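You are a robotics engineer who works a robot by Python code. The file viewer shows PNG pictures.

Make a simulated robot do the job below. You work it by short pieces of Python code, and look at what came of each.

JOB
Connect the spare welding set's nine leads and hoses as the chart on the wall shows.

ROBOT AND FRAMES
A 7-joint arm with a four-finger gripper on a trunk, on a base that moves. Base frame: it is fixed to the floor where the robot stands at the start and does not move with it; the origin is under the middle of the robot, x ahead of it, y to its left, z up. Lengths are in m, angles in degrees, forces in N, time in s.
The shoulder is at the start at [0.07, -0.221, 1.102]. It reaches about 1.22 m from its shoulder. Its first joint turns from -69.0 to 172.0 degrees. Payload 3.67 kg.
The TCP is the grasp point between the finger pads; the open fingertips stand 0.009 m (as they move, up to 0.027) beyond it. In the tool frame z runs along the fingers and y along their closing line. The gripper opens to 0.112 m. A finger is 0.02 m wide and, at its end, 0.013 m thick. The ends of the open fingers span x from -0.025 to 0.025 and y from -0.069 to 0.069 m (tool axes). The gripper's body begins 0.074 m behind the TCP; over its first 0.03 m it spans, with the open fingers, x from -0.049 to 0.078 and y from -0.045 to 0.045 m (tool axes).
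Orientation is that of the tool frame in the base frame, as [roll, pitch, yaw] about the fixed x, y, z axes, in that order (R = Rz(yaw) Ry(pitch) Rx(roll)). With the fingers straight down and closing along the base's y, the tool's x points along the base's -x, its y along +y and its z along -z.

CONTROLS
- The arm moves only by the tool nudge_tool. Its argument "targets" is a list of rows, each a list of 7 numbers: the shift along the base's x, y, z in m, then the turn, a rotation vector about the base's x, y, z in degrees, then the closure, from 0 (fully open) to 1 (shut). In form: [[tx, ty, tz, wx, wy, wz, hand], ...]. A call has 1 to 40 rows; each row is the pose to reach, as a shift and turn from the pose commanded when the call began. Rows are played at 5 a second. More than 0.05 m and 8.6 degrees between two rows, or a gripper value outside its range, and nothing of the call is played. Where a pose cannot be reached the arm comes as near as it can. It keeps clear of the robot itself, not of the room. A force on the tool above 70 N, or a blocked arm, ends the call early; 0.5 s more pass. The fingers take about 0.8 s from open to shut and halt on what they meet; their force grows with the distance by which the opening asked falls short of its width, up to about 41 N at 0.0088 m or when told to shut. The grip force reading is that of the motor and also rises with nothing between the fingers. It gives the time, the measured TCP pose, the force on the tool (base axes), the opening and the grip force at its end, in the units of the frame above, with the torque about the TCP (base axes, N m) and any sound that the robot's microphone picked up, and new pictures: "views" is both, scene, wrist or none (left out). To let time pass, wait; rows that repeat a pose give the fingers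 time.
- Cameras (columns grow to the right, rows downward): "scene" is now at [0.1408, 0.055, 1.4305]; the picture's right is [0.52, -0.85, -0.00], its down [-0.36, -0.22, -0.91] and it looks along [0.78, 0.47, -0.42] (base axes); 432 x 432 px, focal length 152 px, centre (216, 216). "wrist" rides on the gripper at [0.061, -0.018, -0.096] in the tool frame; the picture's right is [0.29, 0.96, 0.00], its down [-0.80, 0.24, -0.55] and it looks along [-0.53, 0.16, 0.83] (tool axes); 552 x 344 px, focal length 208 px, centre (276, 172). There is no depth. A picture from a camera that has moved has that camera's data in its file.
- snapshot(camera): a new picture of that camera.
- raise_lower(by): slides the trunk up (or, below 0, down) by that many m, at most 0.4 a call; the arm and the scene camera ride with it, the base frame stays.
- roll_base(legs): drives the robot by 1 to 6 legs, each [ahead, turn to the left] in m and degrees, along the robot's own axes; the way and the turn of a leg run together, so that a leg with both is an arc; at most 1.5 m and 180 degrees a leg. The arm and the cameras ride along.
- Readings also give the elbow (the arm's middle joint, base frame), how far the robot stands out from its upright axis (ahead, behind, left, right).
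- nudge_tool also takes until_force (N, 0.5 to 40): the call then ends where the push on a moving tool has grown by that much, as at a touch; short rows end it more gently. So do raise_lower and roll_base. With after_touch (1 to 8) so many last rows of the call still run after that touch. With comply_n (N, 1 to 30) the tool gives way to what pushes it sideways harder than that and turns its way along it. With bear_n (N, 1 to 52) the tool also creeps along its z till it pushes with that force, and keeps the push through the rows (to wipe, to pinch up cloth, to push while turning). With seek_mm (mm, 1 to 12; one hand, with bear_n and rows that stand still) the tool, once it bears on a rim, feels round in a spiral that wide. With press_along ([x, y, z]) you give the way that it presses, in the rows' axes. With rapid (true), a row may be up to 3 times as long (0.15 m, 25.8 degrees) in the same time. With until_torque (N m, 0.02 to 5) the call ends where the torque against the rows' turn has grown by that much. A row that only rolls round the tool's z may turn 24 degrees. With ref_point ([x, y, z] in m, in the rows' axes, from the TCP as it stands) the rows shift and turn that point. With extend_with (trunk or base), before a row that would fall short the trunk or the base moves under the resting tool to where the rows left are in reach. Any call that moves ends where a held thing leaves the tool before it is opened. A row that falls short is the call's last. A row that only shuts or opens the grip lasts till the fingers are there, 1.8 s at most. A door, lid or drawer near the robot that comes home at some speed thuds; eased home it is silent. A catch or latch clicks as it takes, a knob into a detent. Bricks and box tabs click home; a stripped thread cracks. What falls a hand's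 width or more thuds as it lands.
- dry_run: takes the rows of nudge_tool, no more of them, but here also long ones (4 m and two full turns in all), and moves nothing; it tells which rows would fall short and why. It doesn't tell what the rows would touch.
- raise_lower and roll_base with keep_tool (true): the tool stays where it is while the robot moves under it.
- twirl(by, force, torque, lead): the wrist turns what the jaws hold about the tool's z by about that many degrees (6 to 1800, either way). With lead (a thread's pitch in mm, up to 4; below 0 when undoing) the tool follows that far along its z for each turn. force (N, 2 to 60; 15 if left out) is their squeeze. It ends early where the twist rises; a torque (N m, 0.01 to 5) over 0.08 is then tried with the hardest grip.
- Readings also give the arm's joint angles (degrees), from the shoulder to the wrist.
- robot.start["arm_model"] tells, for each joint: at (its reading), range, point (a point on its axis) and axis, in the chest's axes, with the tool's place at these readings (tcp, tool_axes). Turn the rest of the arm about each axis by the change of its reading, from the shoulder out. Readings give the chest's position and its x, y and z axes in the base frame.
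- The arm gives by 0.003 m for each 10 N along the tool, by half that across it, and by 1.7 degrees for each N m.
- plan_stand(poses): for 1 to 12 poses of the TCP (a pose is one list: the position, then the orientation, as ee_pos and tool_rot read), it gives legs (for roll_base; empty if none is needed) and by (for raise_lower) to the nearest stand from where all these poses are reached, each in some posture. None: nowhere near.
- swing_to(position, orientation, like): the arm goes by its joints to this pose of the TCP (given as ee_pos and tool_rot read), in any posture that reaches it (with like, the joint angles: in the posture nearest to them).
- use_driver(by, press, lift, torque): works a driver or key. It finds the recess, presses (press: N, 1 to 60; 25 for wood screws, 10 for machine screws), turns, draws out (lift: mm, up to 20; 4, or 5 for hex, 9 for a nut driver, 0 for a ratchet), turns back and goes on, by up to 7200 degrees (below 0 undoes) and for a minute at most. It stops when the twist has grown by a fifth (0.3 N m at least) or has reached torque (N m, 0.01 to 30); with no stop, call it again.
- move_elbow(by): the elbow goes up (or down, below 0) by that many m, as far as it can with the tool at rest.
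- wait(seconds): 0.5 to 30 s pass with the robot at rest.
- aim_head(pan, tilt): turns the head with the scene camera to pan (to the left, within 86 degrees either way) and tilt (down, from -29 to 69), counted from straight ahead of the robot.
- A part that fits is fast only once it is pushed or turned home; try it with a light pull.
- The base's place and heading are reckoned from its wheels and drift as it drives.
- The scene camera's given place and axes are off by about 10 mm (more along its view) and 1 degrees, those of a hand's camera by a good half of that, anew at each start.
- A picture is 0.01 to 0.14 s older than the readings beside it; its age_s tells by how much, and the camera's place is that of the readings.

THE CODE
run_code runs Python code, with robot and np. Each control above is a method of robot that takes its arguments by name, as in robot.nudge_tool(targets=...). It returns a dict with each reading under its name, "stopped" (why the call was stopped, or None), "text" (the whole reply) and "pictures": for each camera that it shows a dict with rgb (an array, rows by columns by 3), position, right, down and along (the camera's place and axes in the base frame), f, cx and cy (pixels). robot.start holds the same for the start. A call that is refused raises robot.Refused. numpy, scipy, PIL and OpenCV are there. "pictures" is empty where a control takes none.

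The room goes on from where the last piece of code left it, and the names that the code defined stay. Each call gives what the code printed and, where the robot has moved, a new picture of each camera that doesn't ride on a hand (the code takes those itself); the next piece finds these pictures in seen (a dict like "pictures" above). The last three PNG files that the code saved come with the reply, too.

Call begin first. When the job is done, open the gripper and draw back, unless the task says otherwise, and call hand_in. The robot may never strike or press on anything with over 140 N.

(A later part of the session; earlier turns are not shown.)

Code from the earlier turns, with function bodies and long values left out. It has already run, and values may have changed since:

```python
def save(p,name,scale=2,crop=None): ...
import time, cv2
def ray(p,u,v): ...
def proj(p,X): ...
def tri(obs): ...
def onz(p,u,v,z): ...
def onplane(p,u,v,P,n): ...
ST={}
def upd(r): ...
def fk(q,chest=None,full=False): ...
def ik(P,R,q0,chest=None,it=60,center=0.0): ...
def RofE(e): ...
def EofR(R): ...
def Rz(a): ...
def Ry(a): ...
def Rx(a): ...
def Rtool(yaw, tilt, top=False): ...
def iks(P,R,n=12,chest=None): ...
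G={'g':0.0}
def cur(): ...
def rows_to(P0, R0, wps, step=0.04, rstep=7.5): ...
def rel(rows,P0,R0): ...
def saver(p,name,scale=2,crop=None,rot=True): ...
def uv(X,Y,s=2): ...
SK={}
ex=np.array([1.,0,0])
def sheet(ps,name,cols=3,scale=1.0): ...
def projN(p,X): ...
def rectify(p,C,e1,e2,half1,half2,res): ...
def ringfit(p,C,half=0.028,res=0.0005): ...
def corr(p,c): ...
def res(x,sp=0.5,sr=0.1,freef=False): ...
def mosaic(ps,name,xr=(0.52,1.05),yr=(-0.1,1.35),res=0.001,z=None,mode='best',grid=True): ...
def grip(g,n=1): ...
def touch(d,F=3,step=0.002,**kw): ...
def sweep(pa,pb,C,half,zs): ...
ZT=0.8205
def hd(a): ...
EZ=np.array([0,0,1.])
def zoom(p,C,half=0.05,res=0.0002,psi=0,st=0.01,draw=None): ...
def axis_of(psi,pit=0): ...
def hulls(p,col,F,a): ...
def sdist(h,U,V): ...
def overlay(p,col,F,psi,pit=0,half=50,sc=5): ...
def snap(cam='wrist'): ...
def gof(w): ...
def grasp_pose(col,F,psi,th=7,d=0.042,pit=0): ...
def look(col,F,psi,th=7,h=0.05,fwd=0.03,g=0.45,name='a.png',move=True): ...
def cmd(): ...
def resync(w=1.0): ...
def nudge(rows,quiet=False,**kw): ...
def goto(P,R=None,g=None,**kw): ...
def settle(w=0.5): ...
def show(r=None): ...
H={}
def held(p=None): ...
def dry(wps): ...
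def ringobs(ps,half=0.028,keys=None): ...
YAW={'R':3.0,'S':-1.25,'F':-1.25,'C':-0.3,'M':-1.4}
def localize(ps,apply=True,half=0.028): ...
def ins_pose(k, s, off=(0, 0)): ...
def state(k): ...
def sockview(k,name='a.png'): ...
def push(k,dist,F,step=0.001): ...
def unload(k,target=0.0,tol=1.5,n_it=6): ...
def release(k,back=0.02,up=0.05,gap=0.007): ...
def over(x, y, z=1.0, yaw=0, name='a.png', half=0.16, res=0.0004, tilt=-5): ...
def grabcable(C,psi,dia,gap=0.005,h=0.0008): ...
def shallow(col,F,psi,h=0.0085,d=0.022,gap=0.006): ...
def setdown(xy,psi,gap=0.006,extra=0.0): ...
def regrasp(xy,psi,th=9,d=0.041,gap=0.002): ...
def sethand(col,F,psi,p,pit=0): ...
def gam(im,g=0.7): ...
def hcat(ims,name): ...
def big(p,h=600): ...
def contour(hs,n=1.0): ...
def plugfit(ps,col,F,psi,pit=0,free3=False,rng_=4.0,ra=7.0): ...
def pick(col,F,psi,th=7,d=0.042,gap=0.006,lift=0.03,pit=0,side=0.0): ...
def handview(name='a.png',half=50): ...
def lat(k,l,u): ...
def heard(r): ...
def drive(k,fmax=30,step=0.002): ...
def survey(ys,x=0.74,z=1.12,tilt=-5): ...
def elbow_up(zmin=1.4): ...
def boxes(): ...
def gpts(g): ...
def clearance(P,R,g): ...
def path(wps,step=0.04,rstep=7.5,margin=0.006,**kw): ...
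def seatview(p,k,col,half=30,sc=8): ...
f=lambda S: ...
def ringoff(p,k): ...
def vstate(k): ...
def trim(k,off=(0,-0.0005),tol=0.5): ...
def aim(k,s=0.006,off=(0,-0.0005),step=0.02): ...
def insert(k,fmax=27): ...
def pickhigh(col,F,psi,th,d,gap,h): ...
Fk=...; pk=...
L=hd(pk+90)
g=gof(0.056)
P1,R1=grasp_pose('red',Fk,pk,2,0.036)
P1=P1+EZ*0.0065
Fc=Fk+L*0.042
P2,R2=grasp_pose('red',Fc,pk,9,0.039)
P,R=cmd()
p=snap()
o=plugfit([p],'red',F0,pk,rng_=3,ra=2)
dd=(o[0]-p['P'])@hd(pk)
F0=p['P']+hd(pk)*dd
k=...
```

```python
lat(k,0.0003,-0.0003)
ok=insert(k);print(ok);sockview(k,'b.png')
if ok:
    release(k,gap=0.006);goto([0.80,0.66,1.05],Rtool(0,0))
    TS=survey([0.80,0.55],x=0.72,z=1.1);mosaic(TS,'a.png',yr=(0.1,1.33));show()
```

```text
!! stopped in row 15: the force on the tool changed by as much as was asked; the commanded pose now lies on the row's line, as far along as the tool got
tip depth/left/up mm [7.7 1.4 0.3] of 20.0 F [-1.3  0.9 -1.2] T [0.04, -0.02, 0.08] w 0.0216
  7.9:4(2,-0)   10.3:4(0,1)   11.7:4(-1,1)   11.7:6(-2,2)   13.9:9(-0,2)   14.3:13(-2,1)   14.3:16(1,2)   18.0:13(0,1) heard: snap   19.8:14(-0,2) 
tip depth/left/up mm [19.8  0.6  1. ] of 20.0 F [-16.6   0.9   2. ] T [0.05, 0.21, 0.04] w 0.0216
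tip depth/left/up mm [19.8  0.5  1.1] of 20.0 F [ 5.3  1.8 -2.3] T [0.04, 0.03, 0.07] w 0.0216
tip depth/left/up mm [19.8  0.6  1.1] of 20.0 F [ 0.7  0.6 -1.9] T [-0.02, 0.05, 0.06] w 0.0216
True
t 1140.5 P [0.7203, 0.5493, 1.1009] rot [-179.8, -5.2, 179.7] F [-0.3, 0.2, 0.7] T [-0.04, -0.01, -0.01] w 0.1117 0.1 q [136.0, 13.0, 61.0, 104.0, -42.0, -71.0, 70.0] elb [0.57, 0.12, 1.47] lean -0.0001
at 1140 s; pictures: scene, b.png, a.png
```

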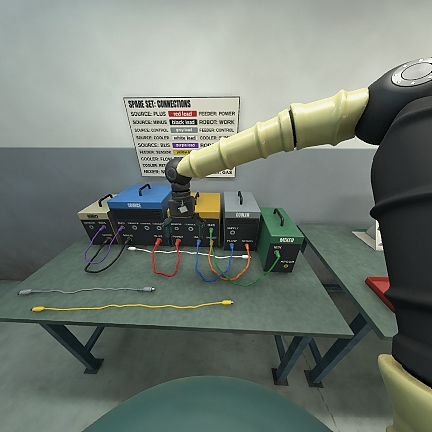

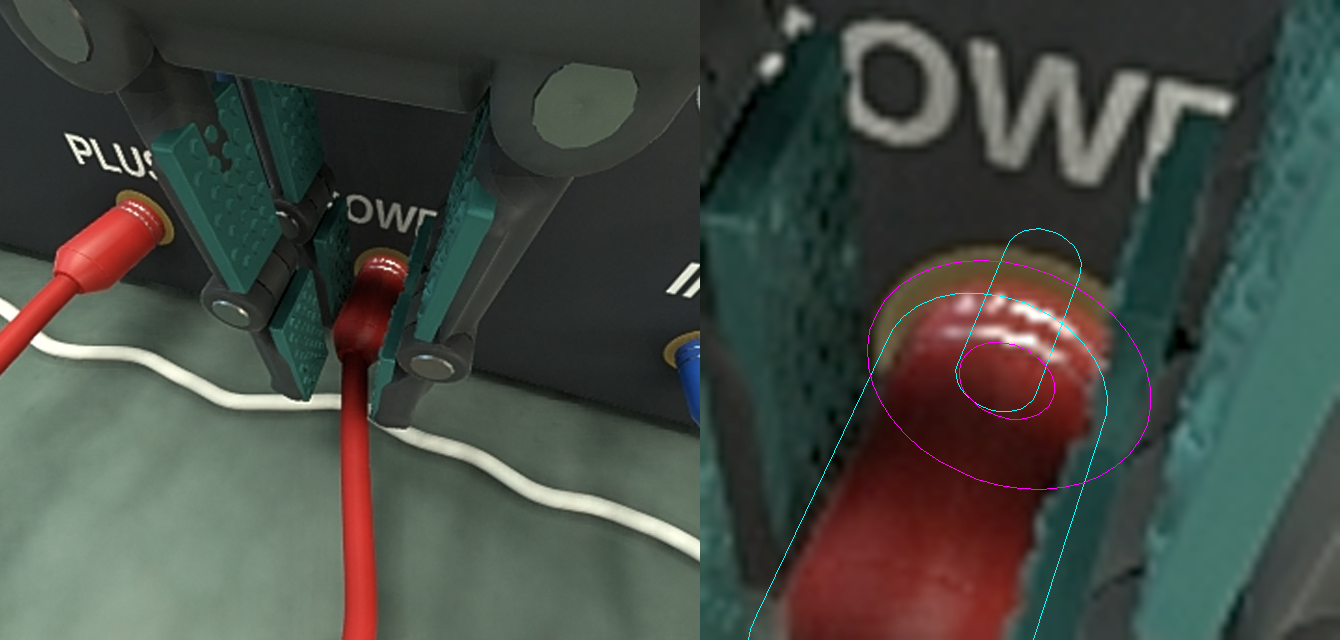

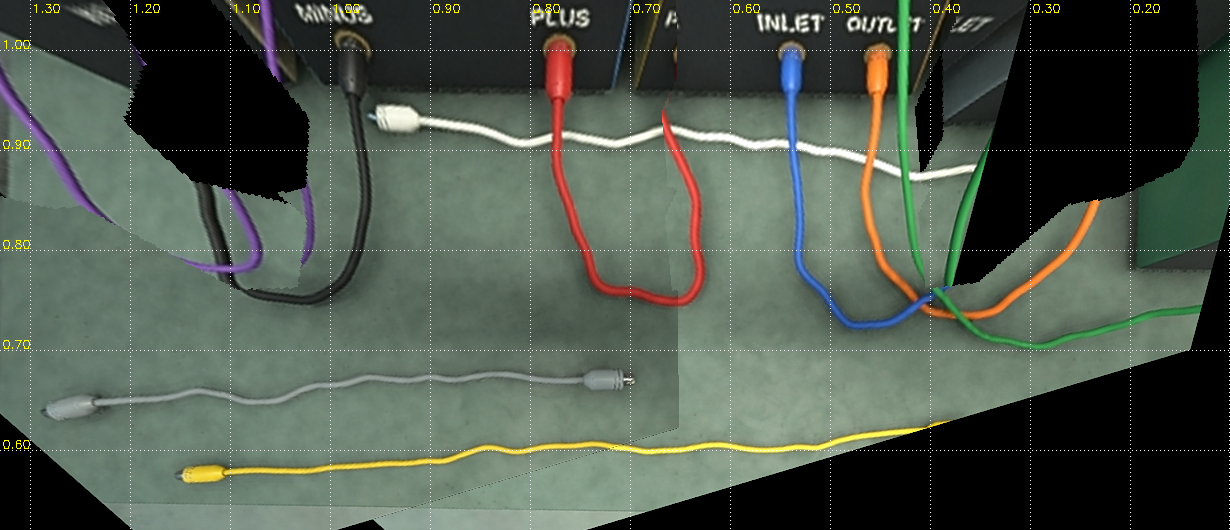

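```python
goto([0.68,0.5,1.16],Rtool(0,5))
r=upd(robot.roll_base(legs=[[0,88.8],[0.33,0],[0,-90]]));print(r['stopped'],r['robot x, y, heading']);settle(1);show()
LP=[]
for P,R in[([0.76,1.03,1.08],Rtool(0,30)),([0.77,0.80,1.08],Rtool(0,30)),([0.76,0.60,1.08],Rtool(0,30)),([0.74,0.42,1.08],Rtool(-10,30))]:
    goto(P,R,0);settle();LP.append(snap())
show()
def coarse(ps,keys):
    best=[]
    for dx in np.arange(-0.03,0.031,0.01):
        pass
ob=localize(LP,False,half=0.05)
sheet(LP,'a.png',2,1.2)
```

```text
None [0.1116, 0.7462, -0.6]
  cmd off by [-0.0083  0.308   0.    ]
t 1151.7 P [0.6717, 0.808, 1.16] rot [179.9, 5.1, 178.3] F [0.0, -0.5, 0.3] T [0.0, 0.07, -0.01] w 0.1117 0.1 q [146.0, 20.0, 61.0, 114.0, -47.0, -69.0, 74.0] elb [0.48, 0.39, 1.52] lean 0.0002
t 1162.1 P [0.7403, 0.4197, 1.0803] rot [-179.8, 30.1, 170.2] F [0.0, 1.2, 0.6] T [0.04, 0.01, -0.02] w 0.1117 0.1 q [169.0, 45.0, 15.0, 131.0, -86.0, -48.0, 71.0] elb [0.29, 0.17, 1.48] lean 0.0005
obs [(0, 'R_SENSOR'), (1, 'R_SENSOR'), (1, 'F_CONTROL'), (2, 'S_COOLER'), (2, 'F_CONTROL'), (2, 'F_SENSOR'), (2, 'C_SUPPLY'), (3, 'S_CONTROL'), (3, 'S_COOLER'), (3, 'C_SUPPLY')]
shift mm,deg [-11.83   2.95  -0.11   0.16] +- [0.31 0.36 0.27 0.06] rms 0.05513631666197877
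at 1162 s; pictures: scene, a.png
```

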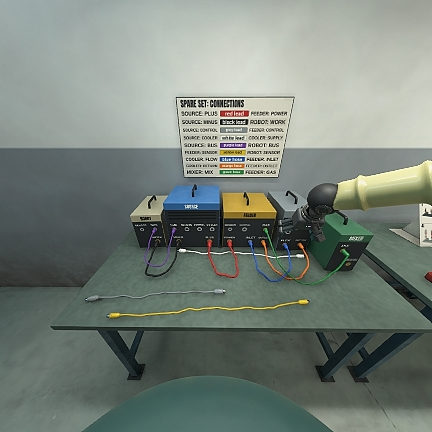

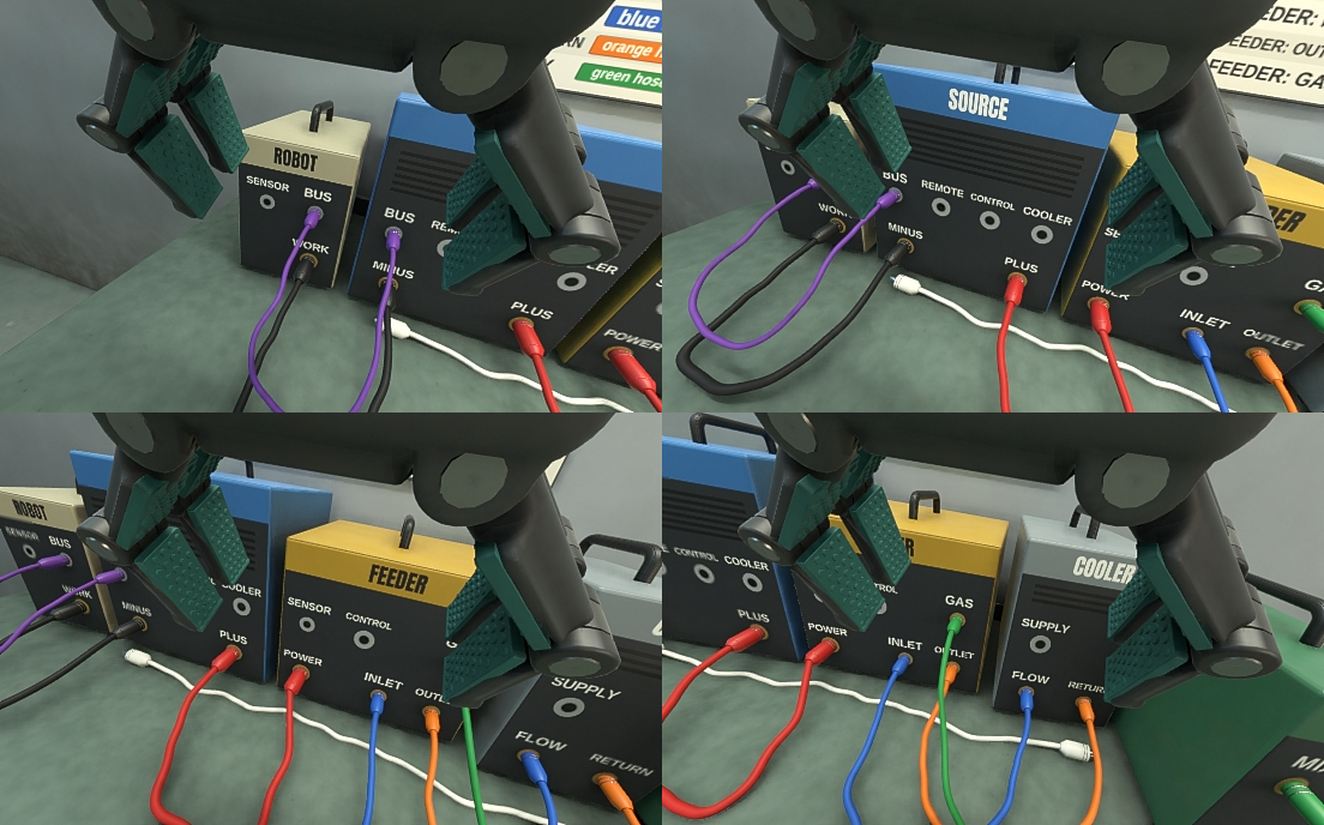

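```python
localize(LP,True,half=0.05);localize(LP,True);print({k:SK[k].round(4).tolist() for k in('S_COOLER','S_CONTROL','C_SUPPLY','F_CONTROL','F_SENSOR','R_SENSOR','S_MINUS','S_PLUS')},YAW)
goto([0.80,0.7,1.08],Rtool(0,15));goto([0.86,0.87,0.99],Rtool(0,0),0.0);settle();p=snap();show()
mosaic([p],'a.png',(0.80,0.98),(0.74,1.0),0.0003,ZT+0.004);saver(p,'b.png',1.6)
```

```text
obs [(0, 'R_SENSOR'), (1, 'R_SENSOR'), (1, 'F_CONTROL'), (2, 'S_COOLER'), (2, 'F_CONTROL'), (2, 'F_SENSOR'), (2, 'C_SUPPLY'), (3, 'S_CONTROL'), (3, 'S_COOLER'), (3, 'C_SUPPLY')]
shift mm,deg [-11.83   2.95  -0.11   0.16] +- [0.31 0.36 0.27 0.06] rms 0.05513631666197877
obs [(0, 'R_SENSOR'), (0, 'S_COOLER'), (1, 'R_SENSOR'), (1, 'S_REMOTE'), (1, 'S_CONTROL'), (1, 'S_COOLER'), (1, 'F_CONTROL'), (2, 'S_COOLER'), (2, 'F_CONTROL'), (2, 'F_SENSOR'), (2, 'C_SUPPLY'), (3, 'S_CONTROL'), (3, 'S_COOLER'), (3, 'C_SUPPLY')]
shift mm,deg [-0.19 -0.14  0.02  0.03] +- [0.29 0.33 0.26 0.05] rms 0.06569697987357824
{'S_COOLER': [0.9438, 0.7594, 0.961], 'S_CONTROL': [0.9448, 0.8294, 0.961], 'C_SUPPLY': [0.9134, 0.3493, 0.9613], 'F_CONTROL': [0.9414, 0.5795, 0.9612], 'F_SENSOR': [0.9425, 0.6595, 0.961], 'R_SENSOR': [0.9427, 1.1465, 0.9608], 'S_MINUS': [0.9466, 0.9545, 0.8758], 'S_PLUS': [0.9441, 0.7743, 0.8759]} {'R': np.float64(3.4580336989493095), 'S': np.float64(-0.7919663010506908), 'F': np.float64(-0.7919663010506908), 'C': np.float64(0.15803369894930924), 'M': np.float64(-0.9419663010506907)}
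t 1166.4 P [0.8596, 0.8712, 0.9907] rot [179.9, 0.3, -179.9] F [-0.4, -0.4, 0.1] T [0.02, -0.01, 0.02] w 0.1117 0.0 q [127.0, 5.0, 50.0, 90.0, -47.0, -62.0, 59.0] elb [0.61, 0.51, 1.41] lean 0.0001
at 1166 s; pictures: scene, a.png, b.png
```

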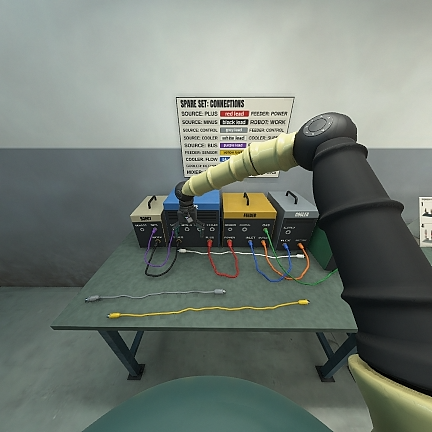

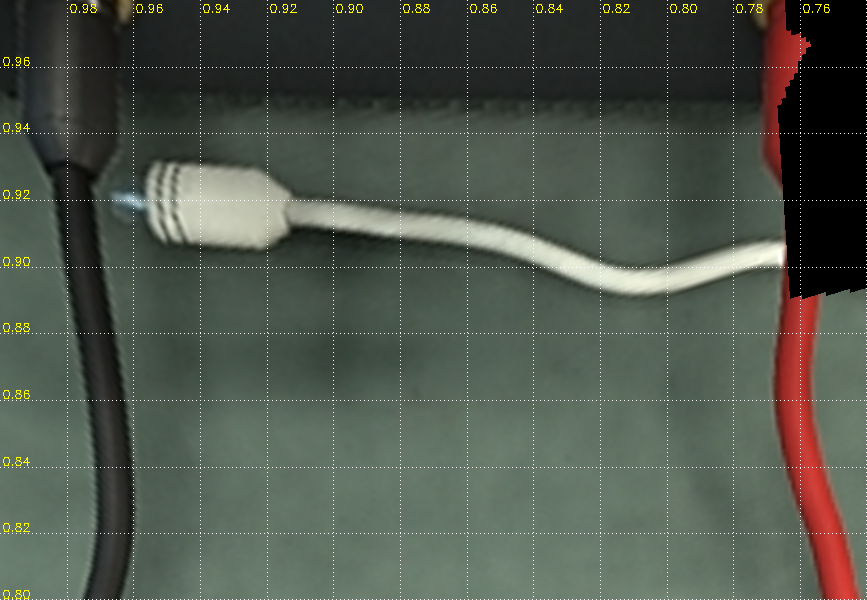

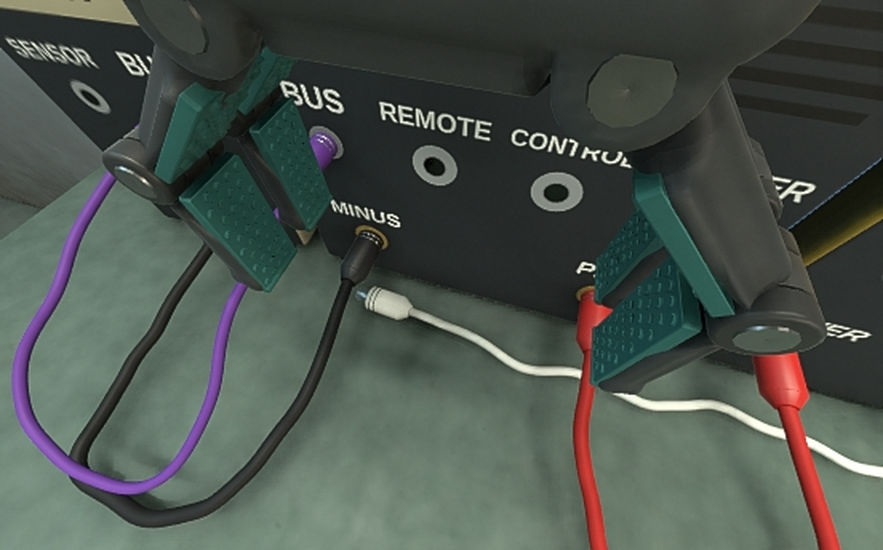

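```python
C=np.array([0.9035,0.838,ZT]);R=Ry(-9)@Rtool(78,0);g=gof(0.02)
P=C+EZ*0.0042-R[:,2]*0.027
print(P,clearance(P,R,g))
goto([0.84,0.85,1.0],Rtool(60,0),g);goto(P-R[:,2]*0.07,R,g,margin=0.004);goto(P-R[:,2]*0.02,R,g,margin=0.003,step=0.015);settle()
r=goto(P-EZ*0.001,R,step=0.0015,until_force=3,margin=0.003);settle(0);show();print(cur()[0]-P)
p=snap();saver(p,'a.png',2)
```

```text
[0.8993 0.838  0.8514] 0.004505416848065687
t 1175.7 P [0.9001, 0.8378, 0.851] rot [-171.3, 1.7, -102.0] F [1.1, 0.7, 0.2] T [-0.03, 0.01, 0.02] w 0.0204 0.1 q [113.0, 10.0, 54.0, 92.0, -75.0, -57.0, -6.0] elb [0.67, 0.46, 1.3] lean 0.0002
[ 0.0008 -0.0002 -0.0004]
at 1176 s; pictures: scene, a.png
```

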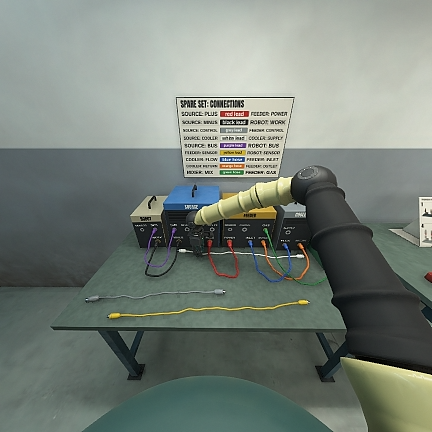

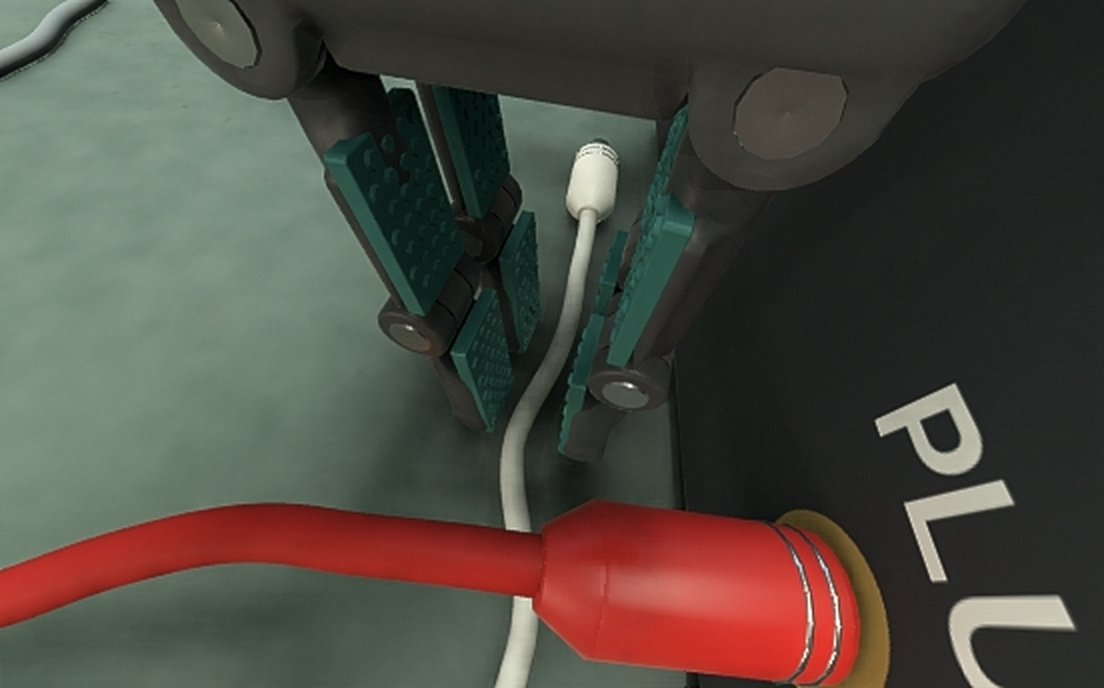

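```python
grip(gof(0.003));settle(0);print(ST['grip_width'],ST['gripper_force'])
P,R=cmd()
r=path([(P+[-0.01,0,0.008],R),([0.87,0.83,0.862],Rtool(95,0)),([0.84,0.828,0.862],Rtool(120,0)),([0.825,0.832,0.852],Rtool(135,0))],step=0.008,rstep=3,margin=0.003,until_force=5)
settle(0);p=snap();saver(p,'a.png',2);show()
```

```text
0.0064 15.8
t 1182.7 P [0.8255, 0.8306, 0.8517] rot [-180.0, -0.0, -44.9] F [0.4, 0.9, -0.1] T [-0.03, -0.05, -0.01] w 0.0064 14.9 q [109.0, 15.0, 61.0, 98.0, -73.0, -65.0, -61.0] elb [0.67, 0.42, 1.27] lean 0.0002
at 1183 s; pictures: scene, a.png
```

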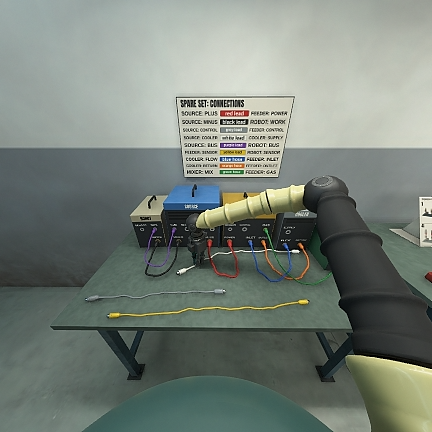

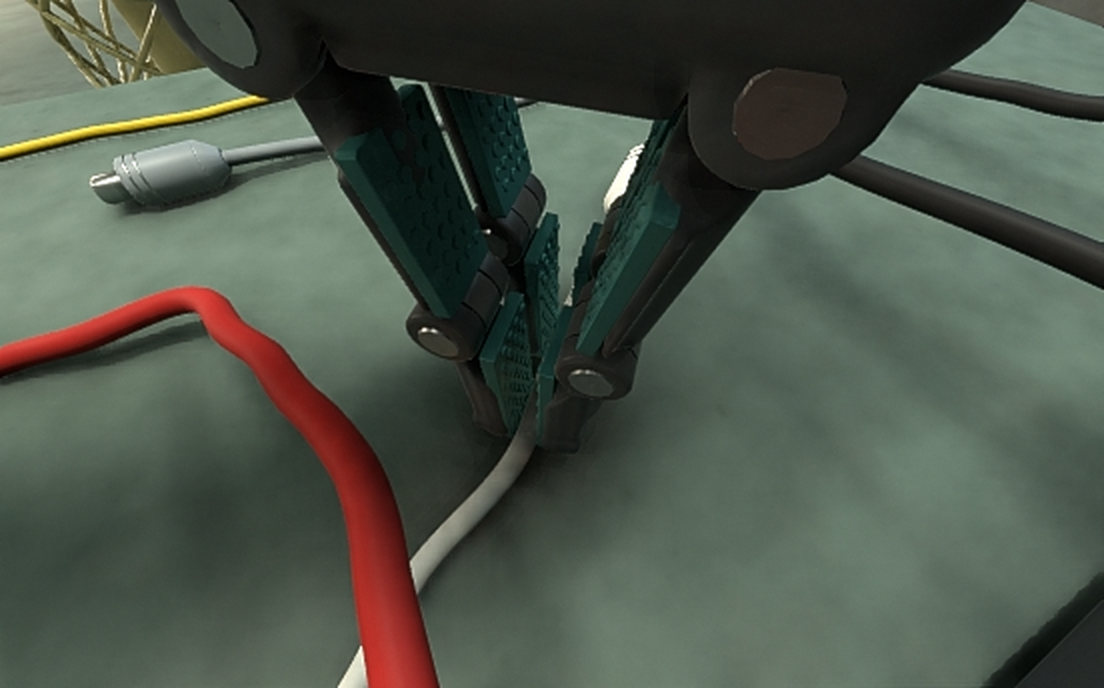

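```python
goto(cmd()[0]-EZ*0.003);grip(gof(0.018));goto(cmd()[0]+EZ*0.06,step=0.015)
goto([0.80,0.86,1.0],Rtool(100,0));p=over(0.78,0.87,z=1.01,yaw=90,half=0.12,res=0.0003);show()
```

```text
t 1187.9 P [0.7797, 0.8997, 1.0107] rot [180.0, -5.1, -89.9] F [-0.7, -0.1, 0.5] T [0.01, -0.03, -0.01] w 0.1116 0.1 q [124.0, 7.0, 63.0, 96.0, -57.0, -73.0, -16.0] elb [0.62, 0.49, 1.39] lean 0.0003
at 1188 s; pictures: scene, a.png
```

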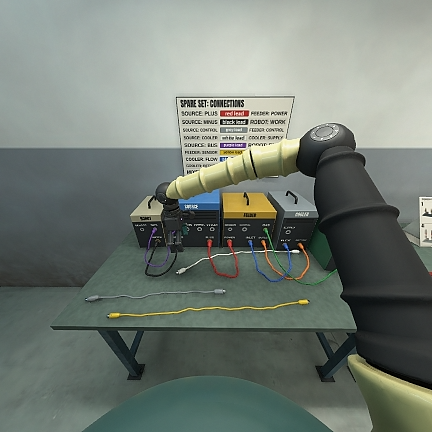

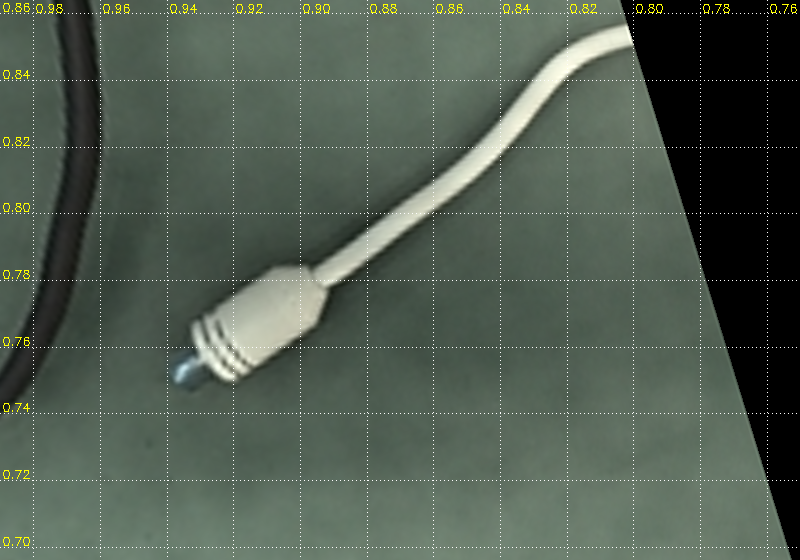

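```python
Fk,pk=look('white',(0.758,0.926),124,th=8,h=0.085,fwd=0.02,g=0.55,name='b.png')
if G['fit'][1]>0.5 and pick('white',Fk,pk,th=8,d=0.042,lift=0.03):
    wps=[([0.78,0.89,0.98],Rtool(110,15)),([0.78,0.89,1.15],Rtool(95,22)),([0.78,0.89,1.31],Rtool(90,25))]
    if dry(wps):
        r=path(wps,step=0.02,until_force=5);settle();show()
    S=snap('scene');save(S,'a.png',4,(100,90,370,330))
```

```text
fit (array([ 0.3, -1.8,  1.8]), np.float64(0.66))
white [0.7588 0.9269 0.831 ] 125.8
down: stopped True dz mm 0.6 F [-0.3, 0.7, 0.4]
in hand [-0.0377  0.      0.0262] [-0.9899  0.      0.1416]
t 1199.8 P [0.7829, 0.8939, 0.8797] rot [180.0, 8.0, -54.2] F [-0.4, -0.2, -0.3] T [0.0, 0.0, 0.02] w 0.0208 39.2 q [109.0, 13.0, 65.0, 99.0, -66.0, -62.0, -51.0] elb [0.68, 0.44, 1.27] lean 0.0002
every row is in reach
t 1218.0 P [0.7792, 0.8897, 1.3106] rot [-179.8, 24.9, -89.8] F [-0.5, -0.1, -1.4] T [0.03, 0.0, -0.03] w 0.0208 39.1 q [130.0, 21.0, 81.0, 89.0, -43.0, -74.0, -24.0] elb [0.57, 0.37, 1.43] lean 0.0002
at 1218 s; pictures: scene, b.png, a.png
```

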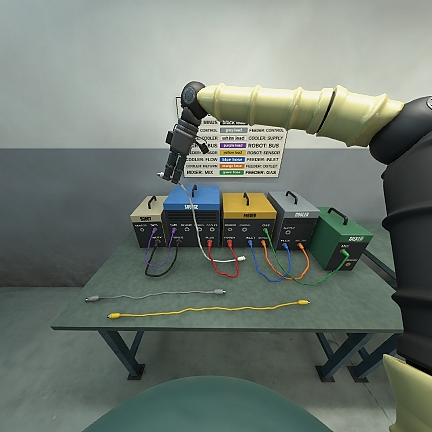

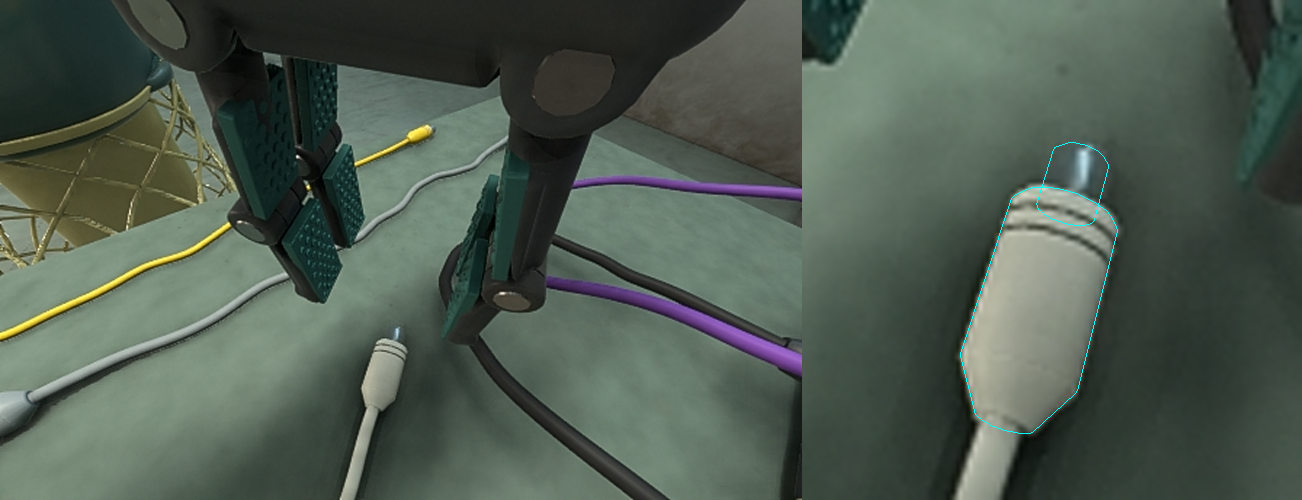

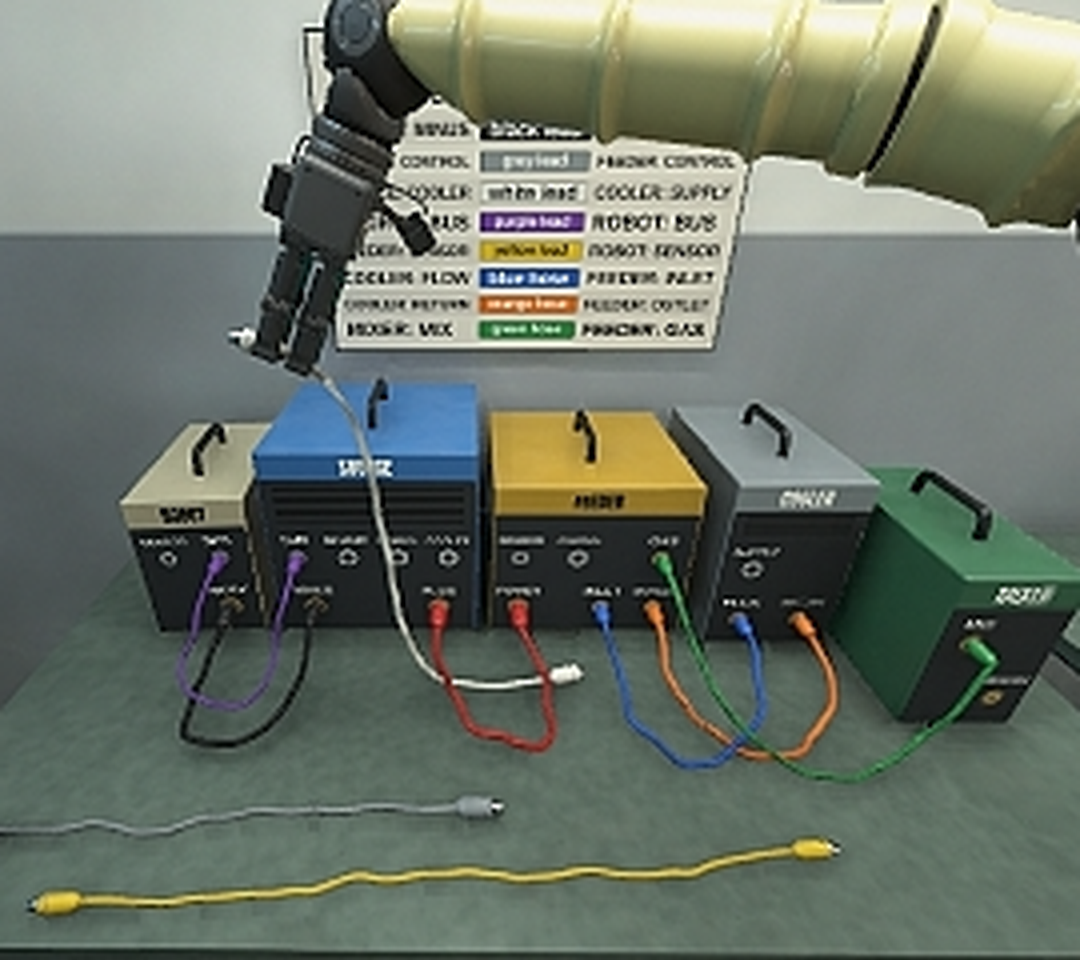

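```python
r=goto([0.79,0.94,1.33],Rtool(90,25),step=0.02,until_force=5)
r=upd(robot.raise_lower(by=0.12,until_force=5));print(r['stopped']);settle(1);show();Sa=snap('scene')
if not r['stopped']:
    r=upd(robot.raise_lower(by=min(0.15,ST['trunk travel left (down, up)'][1]-0.005),until_force=5));print(r['stopped']);robot.wait(seconds=2);settle(1);show()
S=snap('scene')
f=lambda S:cv2.resize(np.asarray(S['rgb'])[130:340,120:330],None,fx=3.3,fy=3.3,interpolation=cv2.INTER_CUBIC)
hcat([f(Sa),f(S)],'a.png')
```

```text
None
  cmd off by [ 0.0003 -0.0005  0.1192]
t 1230.0 P [0.7903, 0.9395, 1.4492] rot [-180.0, 24.9, -90.3] F [0.4, -0.3, -1.2] T [0.06, -0.02, -0.01] w 0.0208 39.7 q [130.0, 15.0, 82.0, 82.0, -42.0, -75.0, -24.0] elb [0.58, 0.42, 1.56] lean 0.0002
None
  cmd off by [0.0003 0.     0.1495]
t 1243.4 P [0.7906, 0.9395, 1.5987] rot [-180.0, 24.9, -90.3] F [0.1, 0.5, -1.0] T [0.03, 0.01, 0.01] w 0.0208 39.2 q [130.0, 15.0, 82.0, 82.0, -42.0, -75.0, -24.0] elb [0.58, 0.42, 1.71] lean 0.0002
at 1244 s; pictures: scene, a.png
```

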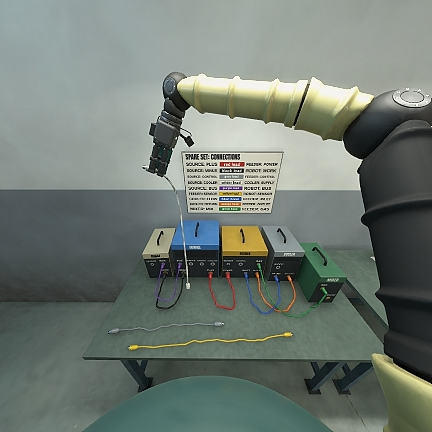

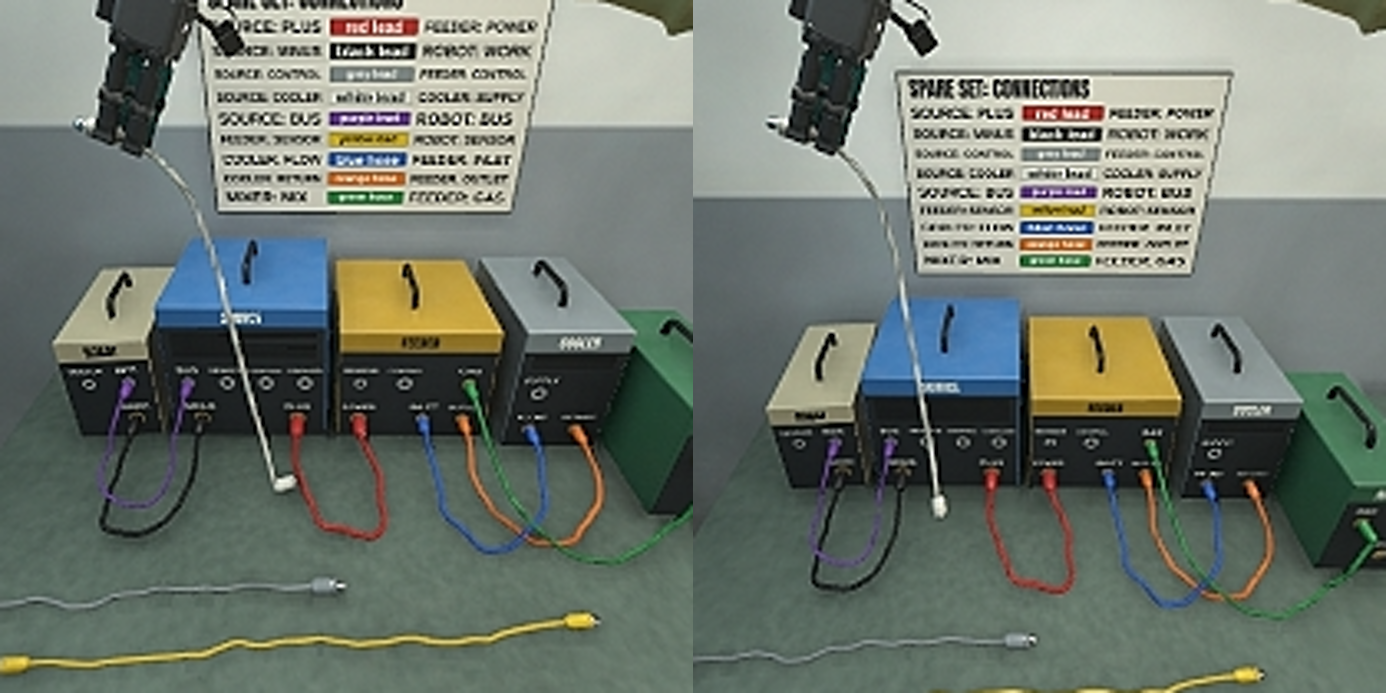

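```python
T=onplane(S,120+(940-693)/3.3,130+518/3.3,np.array([0.79,0,0]),ex);print('tail tip',T)
wps=[([0.64,0.88,1.60],Rtool(90,25)),([0.63,0.32,1.60],Rtool(90,15))]
if dry(wps):
    path(wps,step=0.01);robot.wait(seconds=6);settle();show()
    S=snap('scene');save(S,'a.png',3.5,(150,130,432,390))
```

```text
tail tip [0.79   0.8582 0.9596]
every row is in reach
t 1269.3 P [0.6303, 0.3192, 1.5999] rot [179.8, 15.3, -89.8] F [-0.3, 0.8, -1.1] T [0.02, 0.0, -0.01] w 0.0208 38.8 q [142.0, 72.0, 80.0, 104.0, -49.0, -113.0, -46.0] elb [0.3, 0.04, 1.54] lean 0.0008
at 1269 s; pictures: scene, a.png
```

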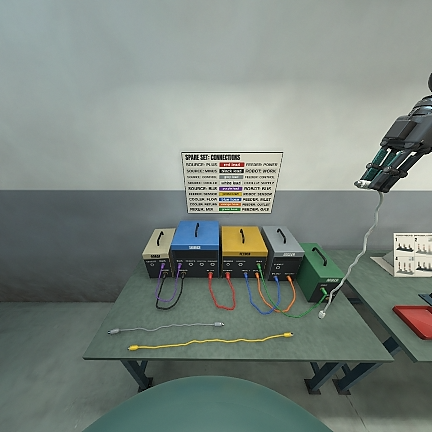

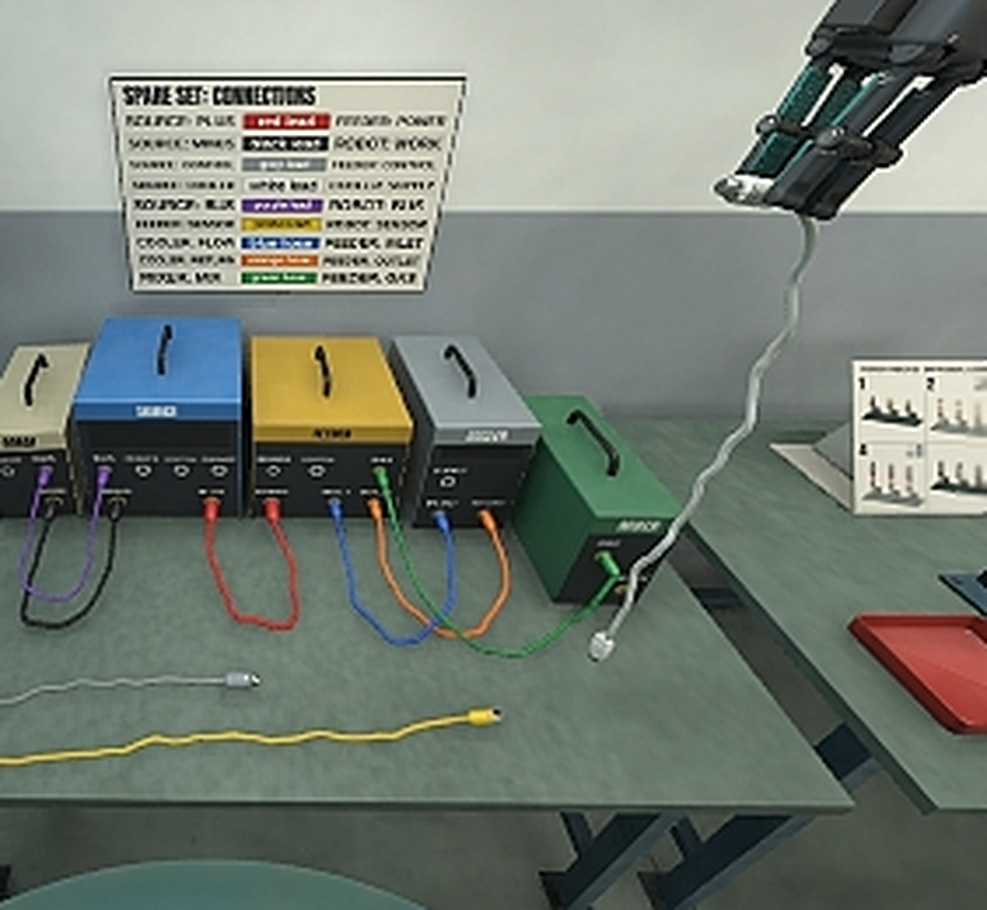

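```python
r=upd(robot.raise_lower(by=-0.085));settle(1)
wps=[([0.635,0.37,1.48],Rtool(90,15)),([0.645,0.47,1.38],Rtool(90,12)),([0.66,0.60,1.22],Rtool(88,8))]
if dry(wps):
    path(wps,step=0.012);r=upd(robot.raise_lower(by=-0.18,keep_tool=True));settle(1);show()
    k='S_COOLER'
    path([([0.72,0.72,1.08],Rtool(75,8)),([0.79,0.79,1.01],Rtool(45,8)),([0.84,0.775,0.99],Rtool(8,8))],step=0.015,rstep=4)
    goto(*ins_pose(k,0.025),step=0.02);aim(k);sockview(k);show()
```

```text
cmd off by [ 0.0005  0.0008 -0.0839]
every row is in reach
t 1284.4 P [0.6603, 0.5985, 1.2202] rot [-180.0, 7.8, -92.1] F [-0.2, 0.0, -1.5] T [0.02, -0.02, -0.03] w 0.0208 39.5 q [134.0, 51.0, 78.0, 119.0, -52.0, -89.0, -21.0] elb [0.44, 0.15, 1.36] lean 0.0005
seen: depth/left/up [-6.5  0.  -0.7] ring off l,n [0.8 0.4] q 57
t 1296.9 P [0.8847, 0.7614, 0.9809] rot [-180.0, 8.2, 179.2] F [-0.7, 0.0, -0.9] T [0.03, -0.01, 0.01] w 0.0208 39.6 q [124.0, 19.0, 54.0, 98.0, -67.0, -62.0, 66.0] elb [0.61, 0.38, 1.38] lean 0.0003
at 1297 s; pictures: scene, a.png
```

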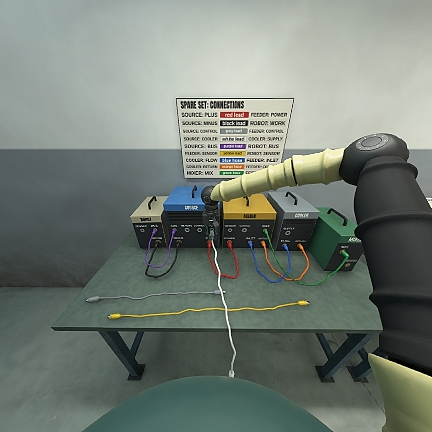

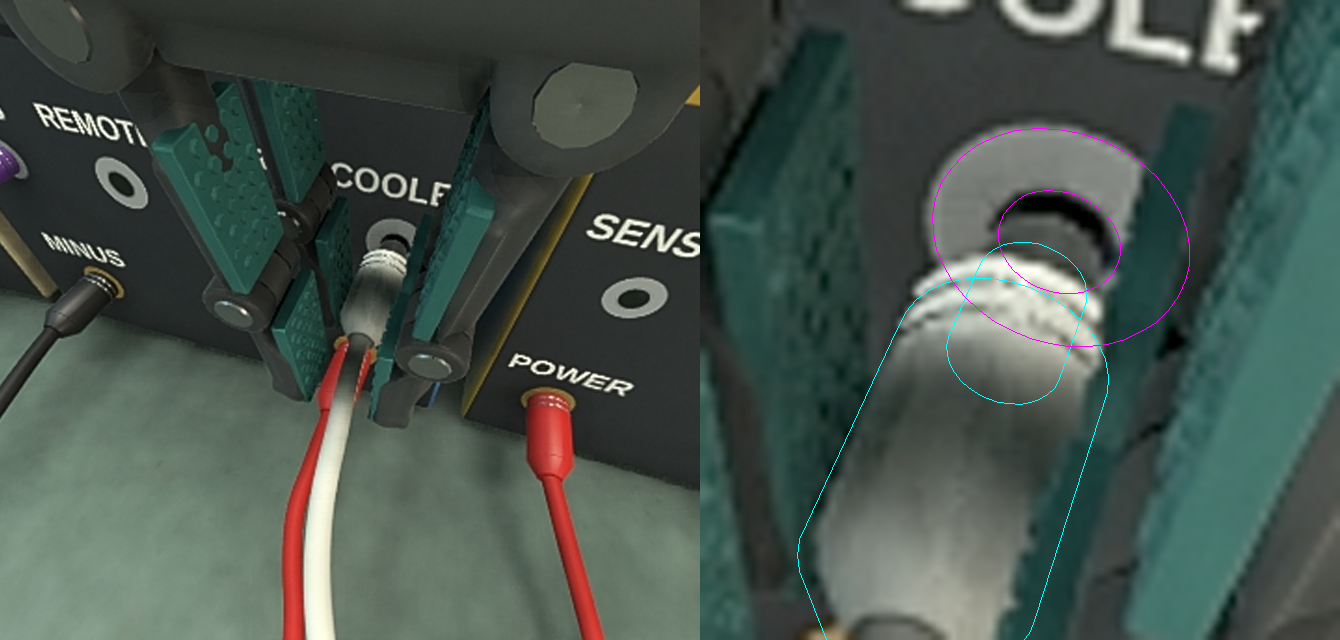

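```python
P,R=cmd();goto(P-hd(0)*0.04,R,step=0.02);settle();p=snap()
hcat([gam(overlay(q,'white',*held(q),half=45,sc=7),0.8) for q in(G['gp'],p)],'a.png')
```

```text
at 1300 s; pictures: scene, a.png
```

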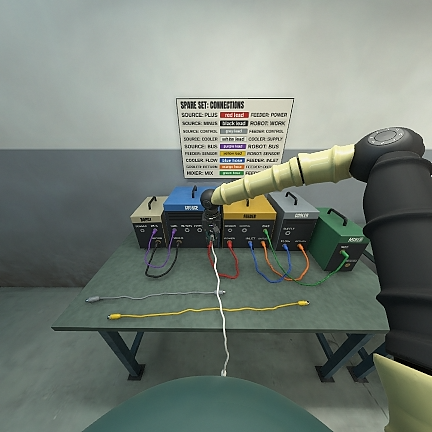

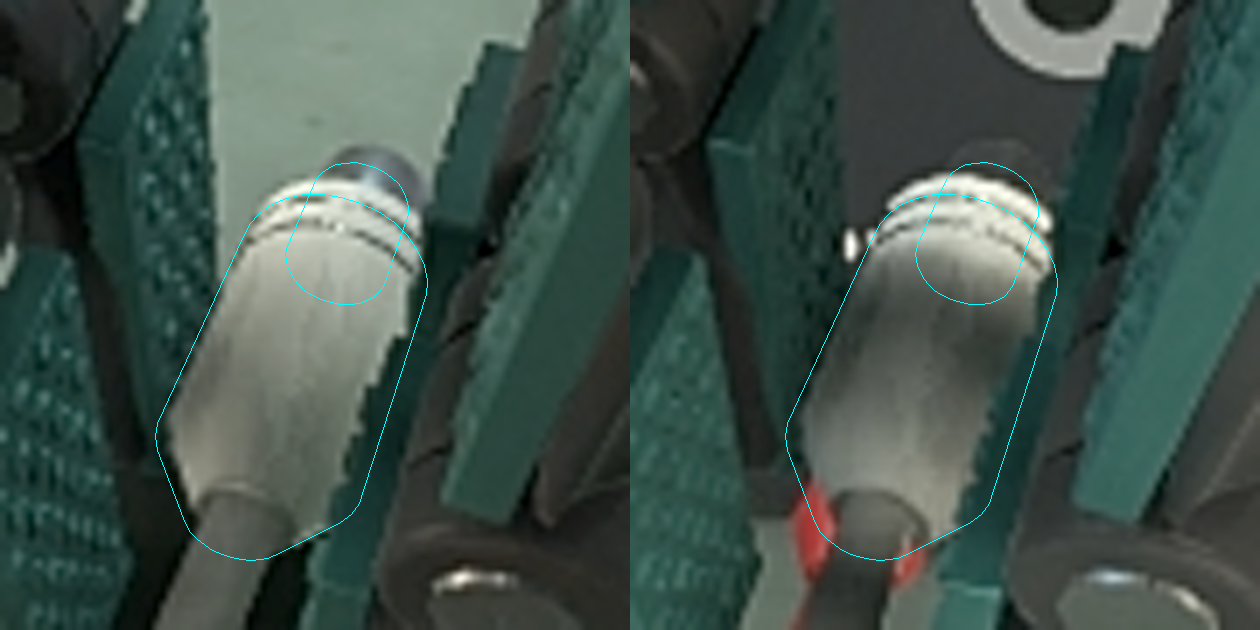

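```python
Hold=dict(H)
a0=H['a'].copy();up=np.array([-a0[2],0,a0[0]]);print(up)   # tool-frame 'up' across the plug
ang=np.radians(2.7);a1=a0*np.cos(ang)+up*np.sin(ang)
H['F']=H['F']+a0*0.0021+up*0.0009;H['a']=a1
hcat([gam(overlay(p,'white',*held(p),half=45,sc=5),0.8)],'b.png')
wps=[([0.74,0.76,1.10],Rtool(0,15)),([0.64,0.76,1.22],Rtool(0,25)),([0.63,0.76,1.33],Rtool(0,25))]
if dry(wps):
    r=path(wps,step=0.02,until_force=6);show()
    r=upd(robot.raise_lower(by=min(0.265,ST['trunk travel left (down, up)'][1]-0.005),until_force=6));print(r['stopped']);robot.wait(seconds=2);settle(1);show()
    S=snap('scene');save(S,'a.png',3,(80,100,350,400))
```

```text
[-0.1416  0.     -0.9899]
every row is in reach
t 1319.3 P [0.6296, 0.7612, 1.3294] rot [-180.0, 25.1, 179.9] F [-0.4, -0.6, -1.7] T [-0.03, -0.04, -0.03] w 0.0208 38.9 q [154.0, 30.0, 74.0, 117.0, -58.0, -80.0, 79.0] elb [0.4, 0.3, 1.54] lean 0.0004
None
  cmd off by [0.0007 0.     0.2663]
t 1339.4 P [0.6307, 0.76, 1.5963] rot [-180.0, 25.2, 179.9] F [-0.6, 0.8, -1.0] T [0.03, -0.03, -0.02] w 0.0208 39.7 q [154.0, 30.0, 74.0, 116.0, -58.0, -80.0, 78.0] elb [0.39, 0.3, 1.8] lean 0.0003
at 1339 s; pictures: scene, b.png, a.png
```

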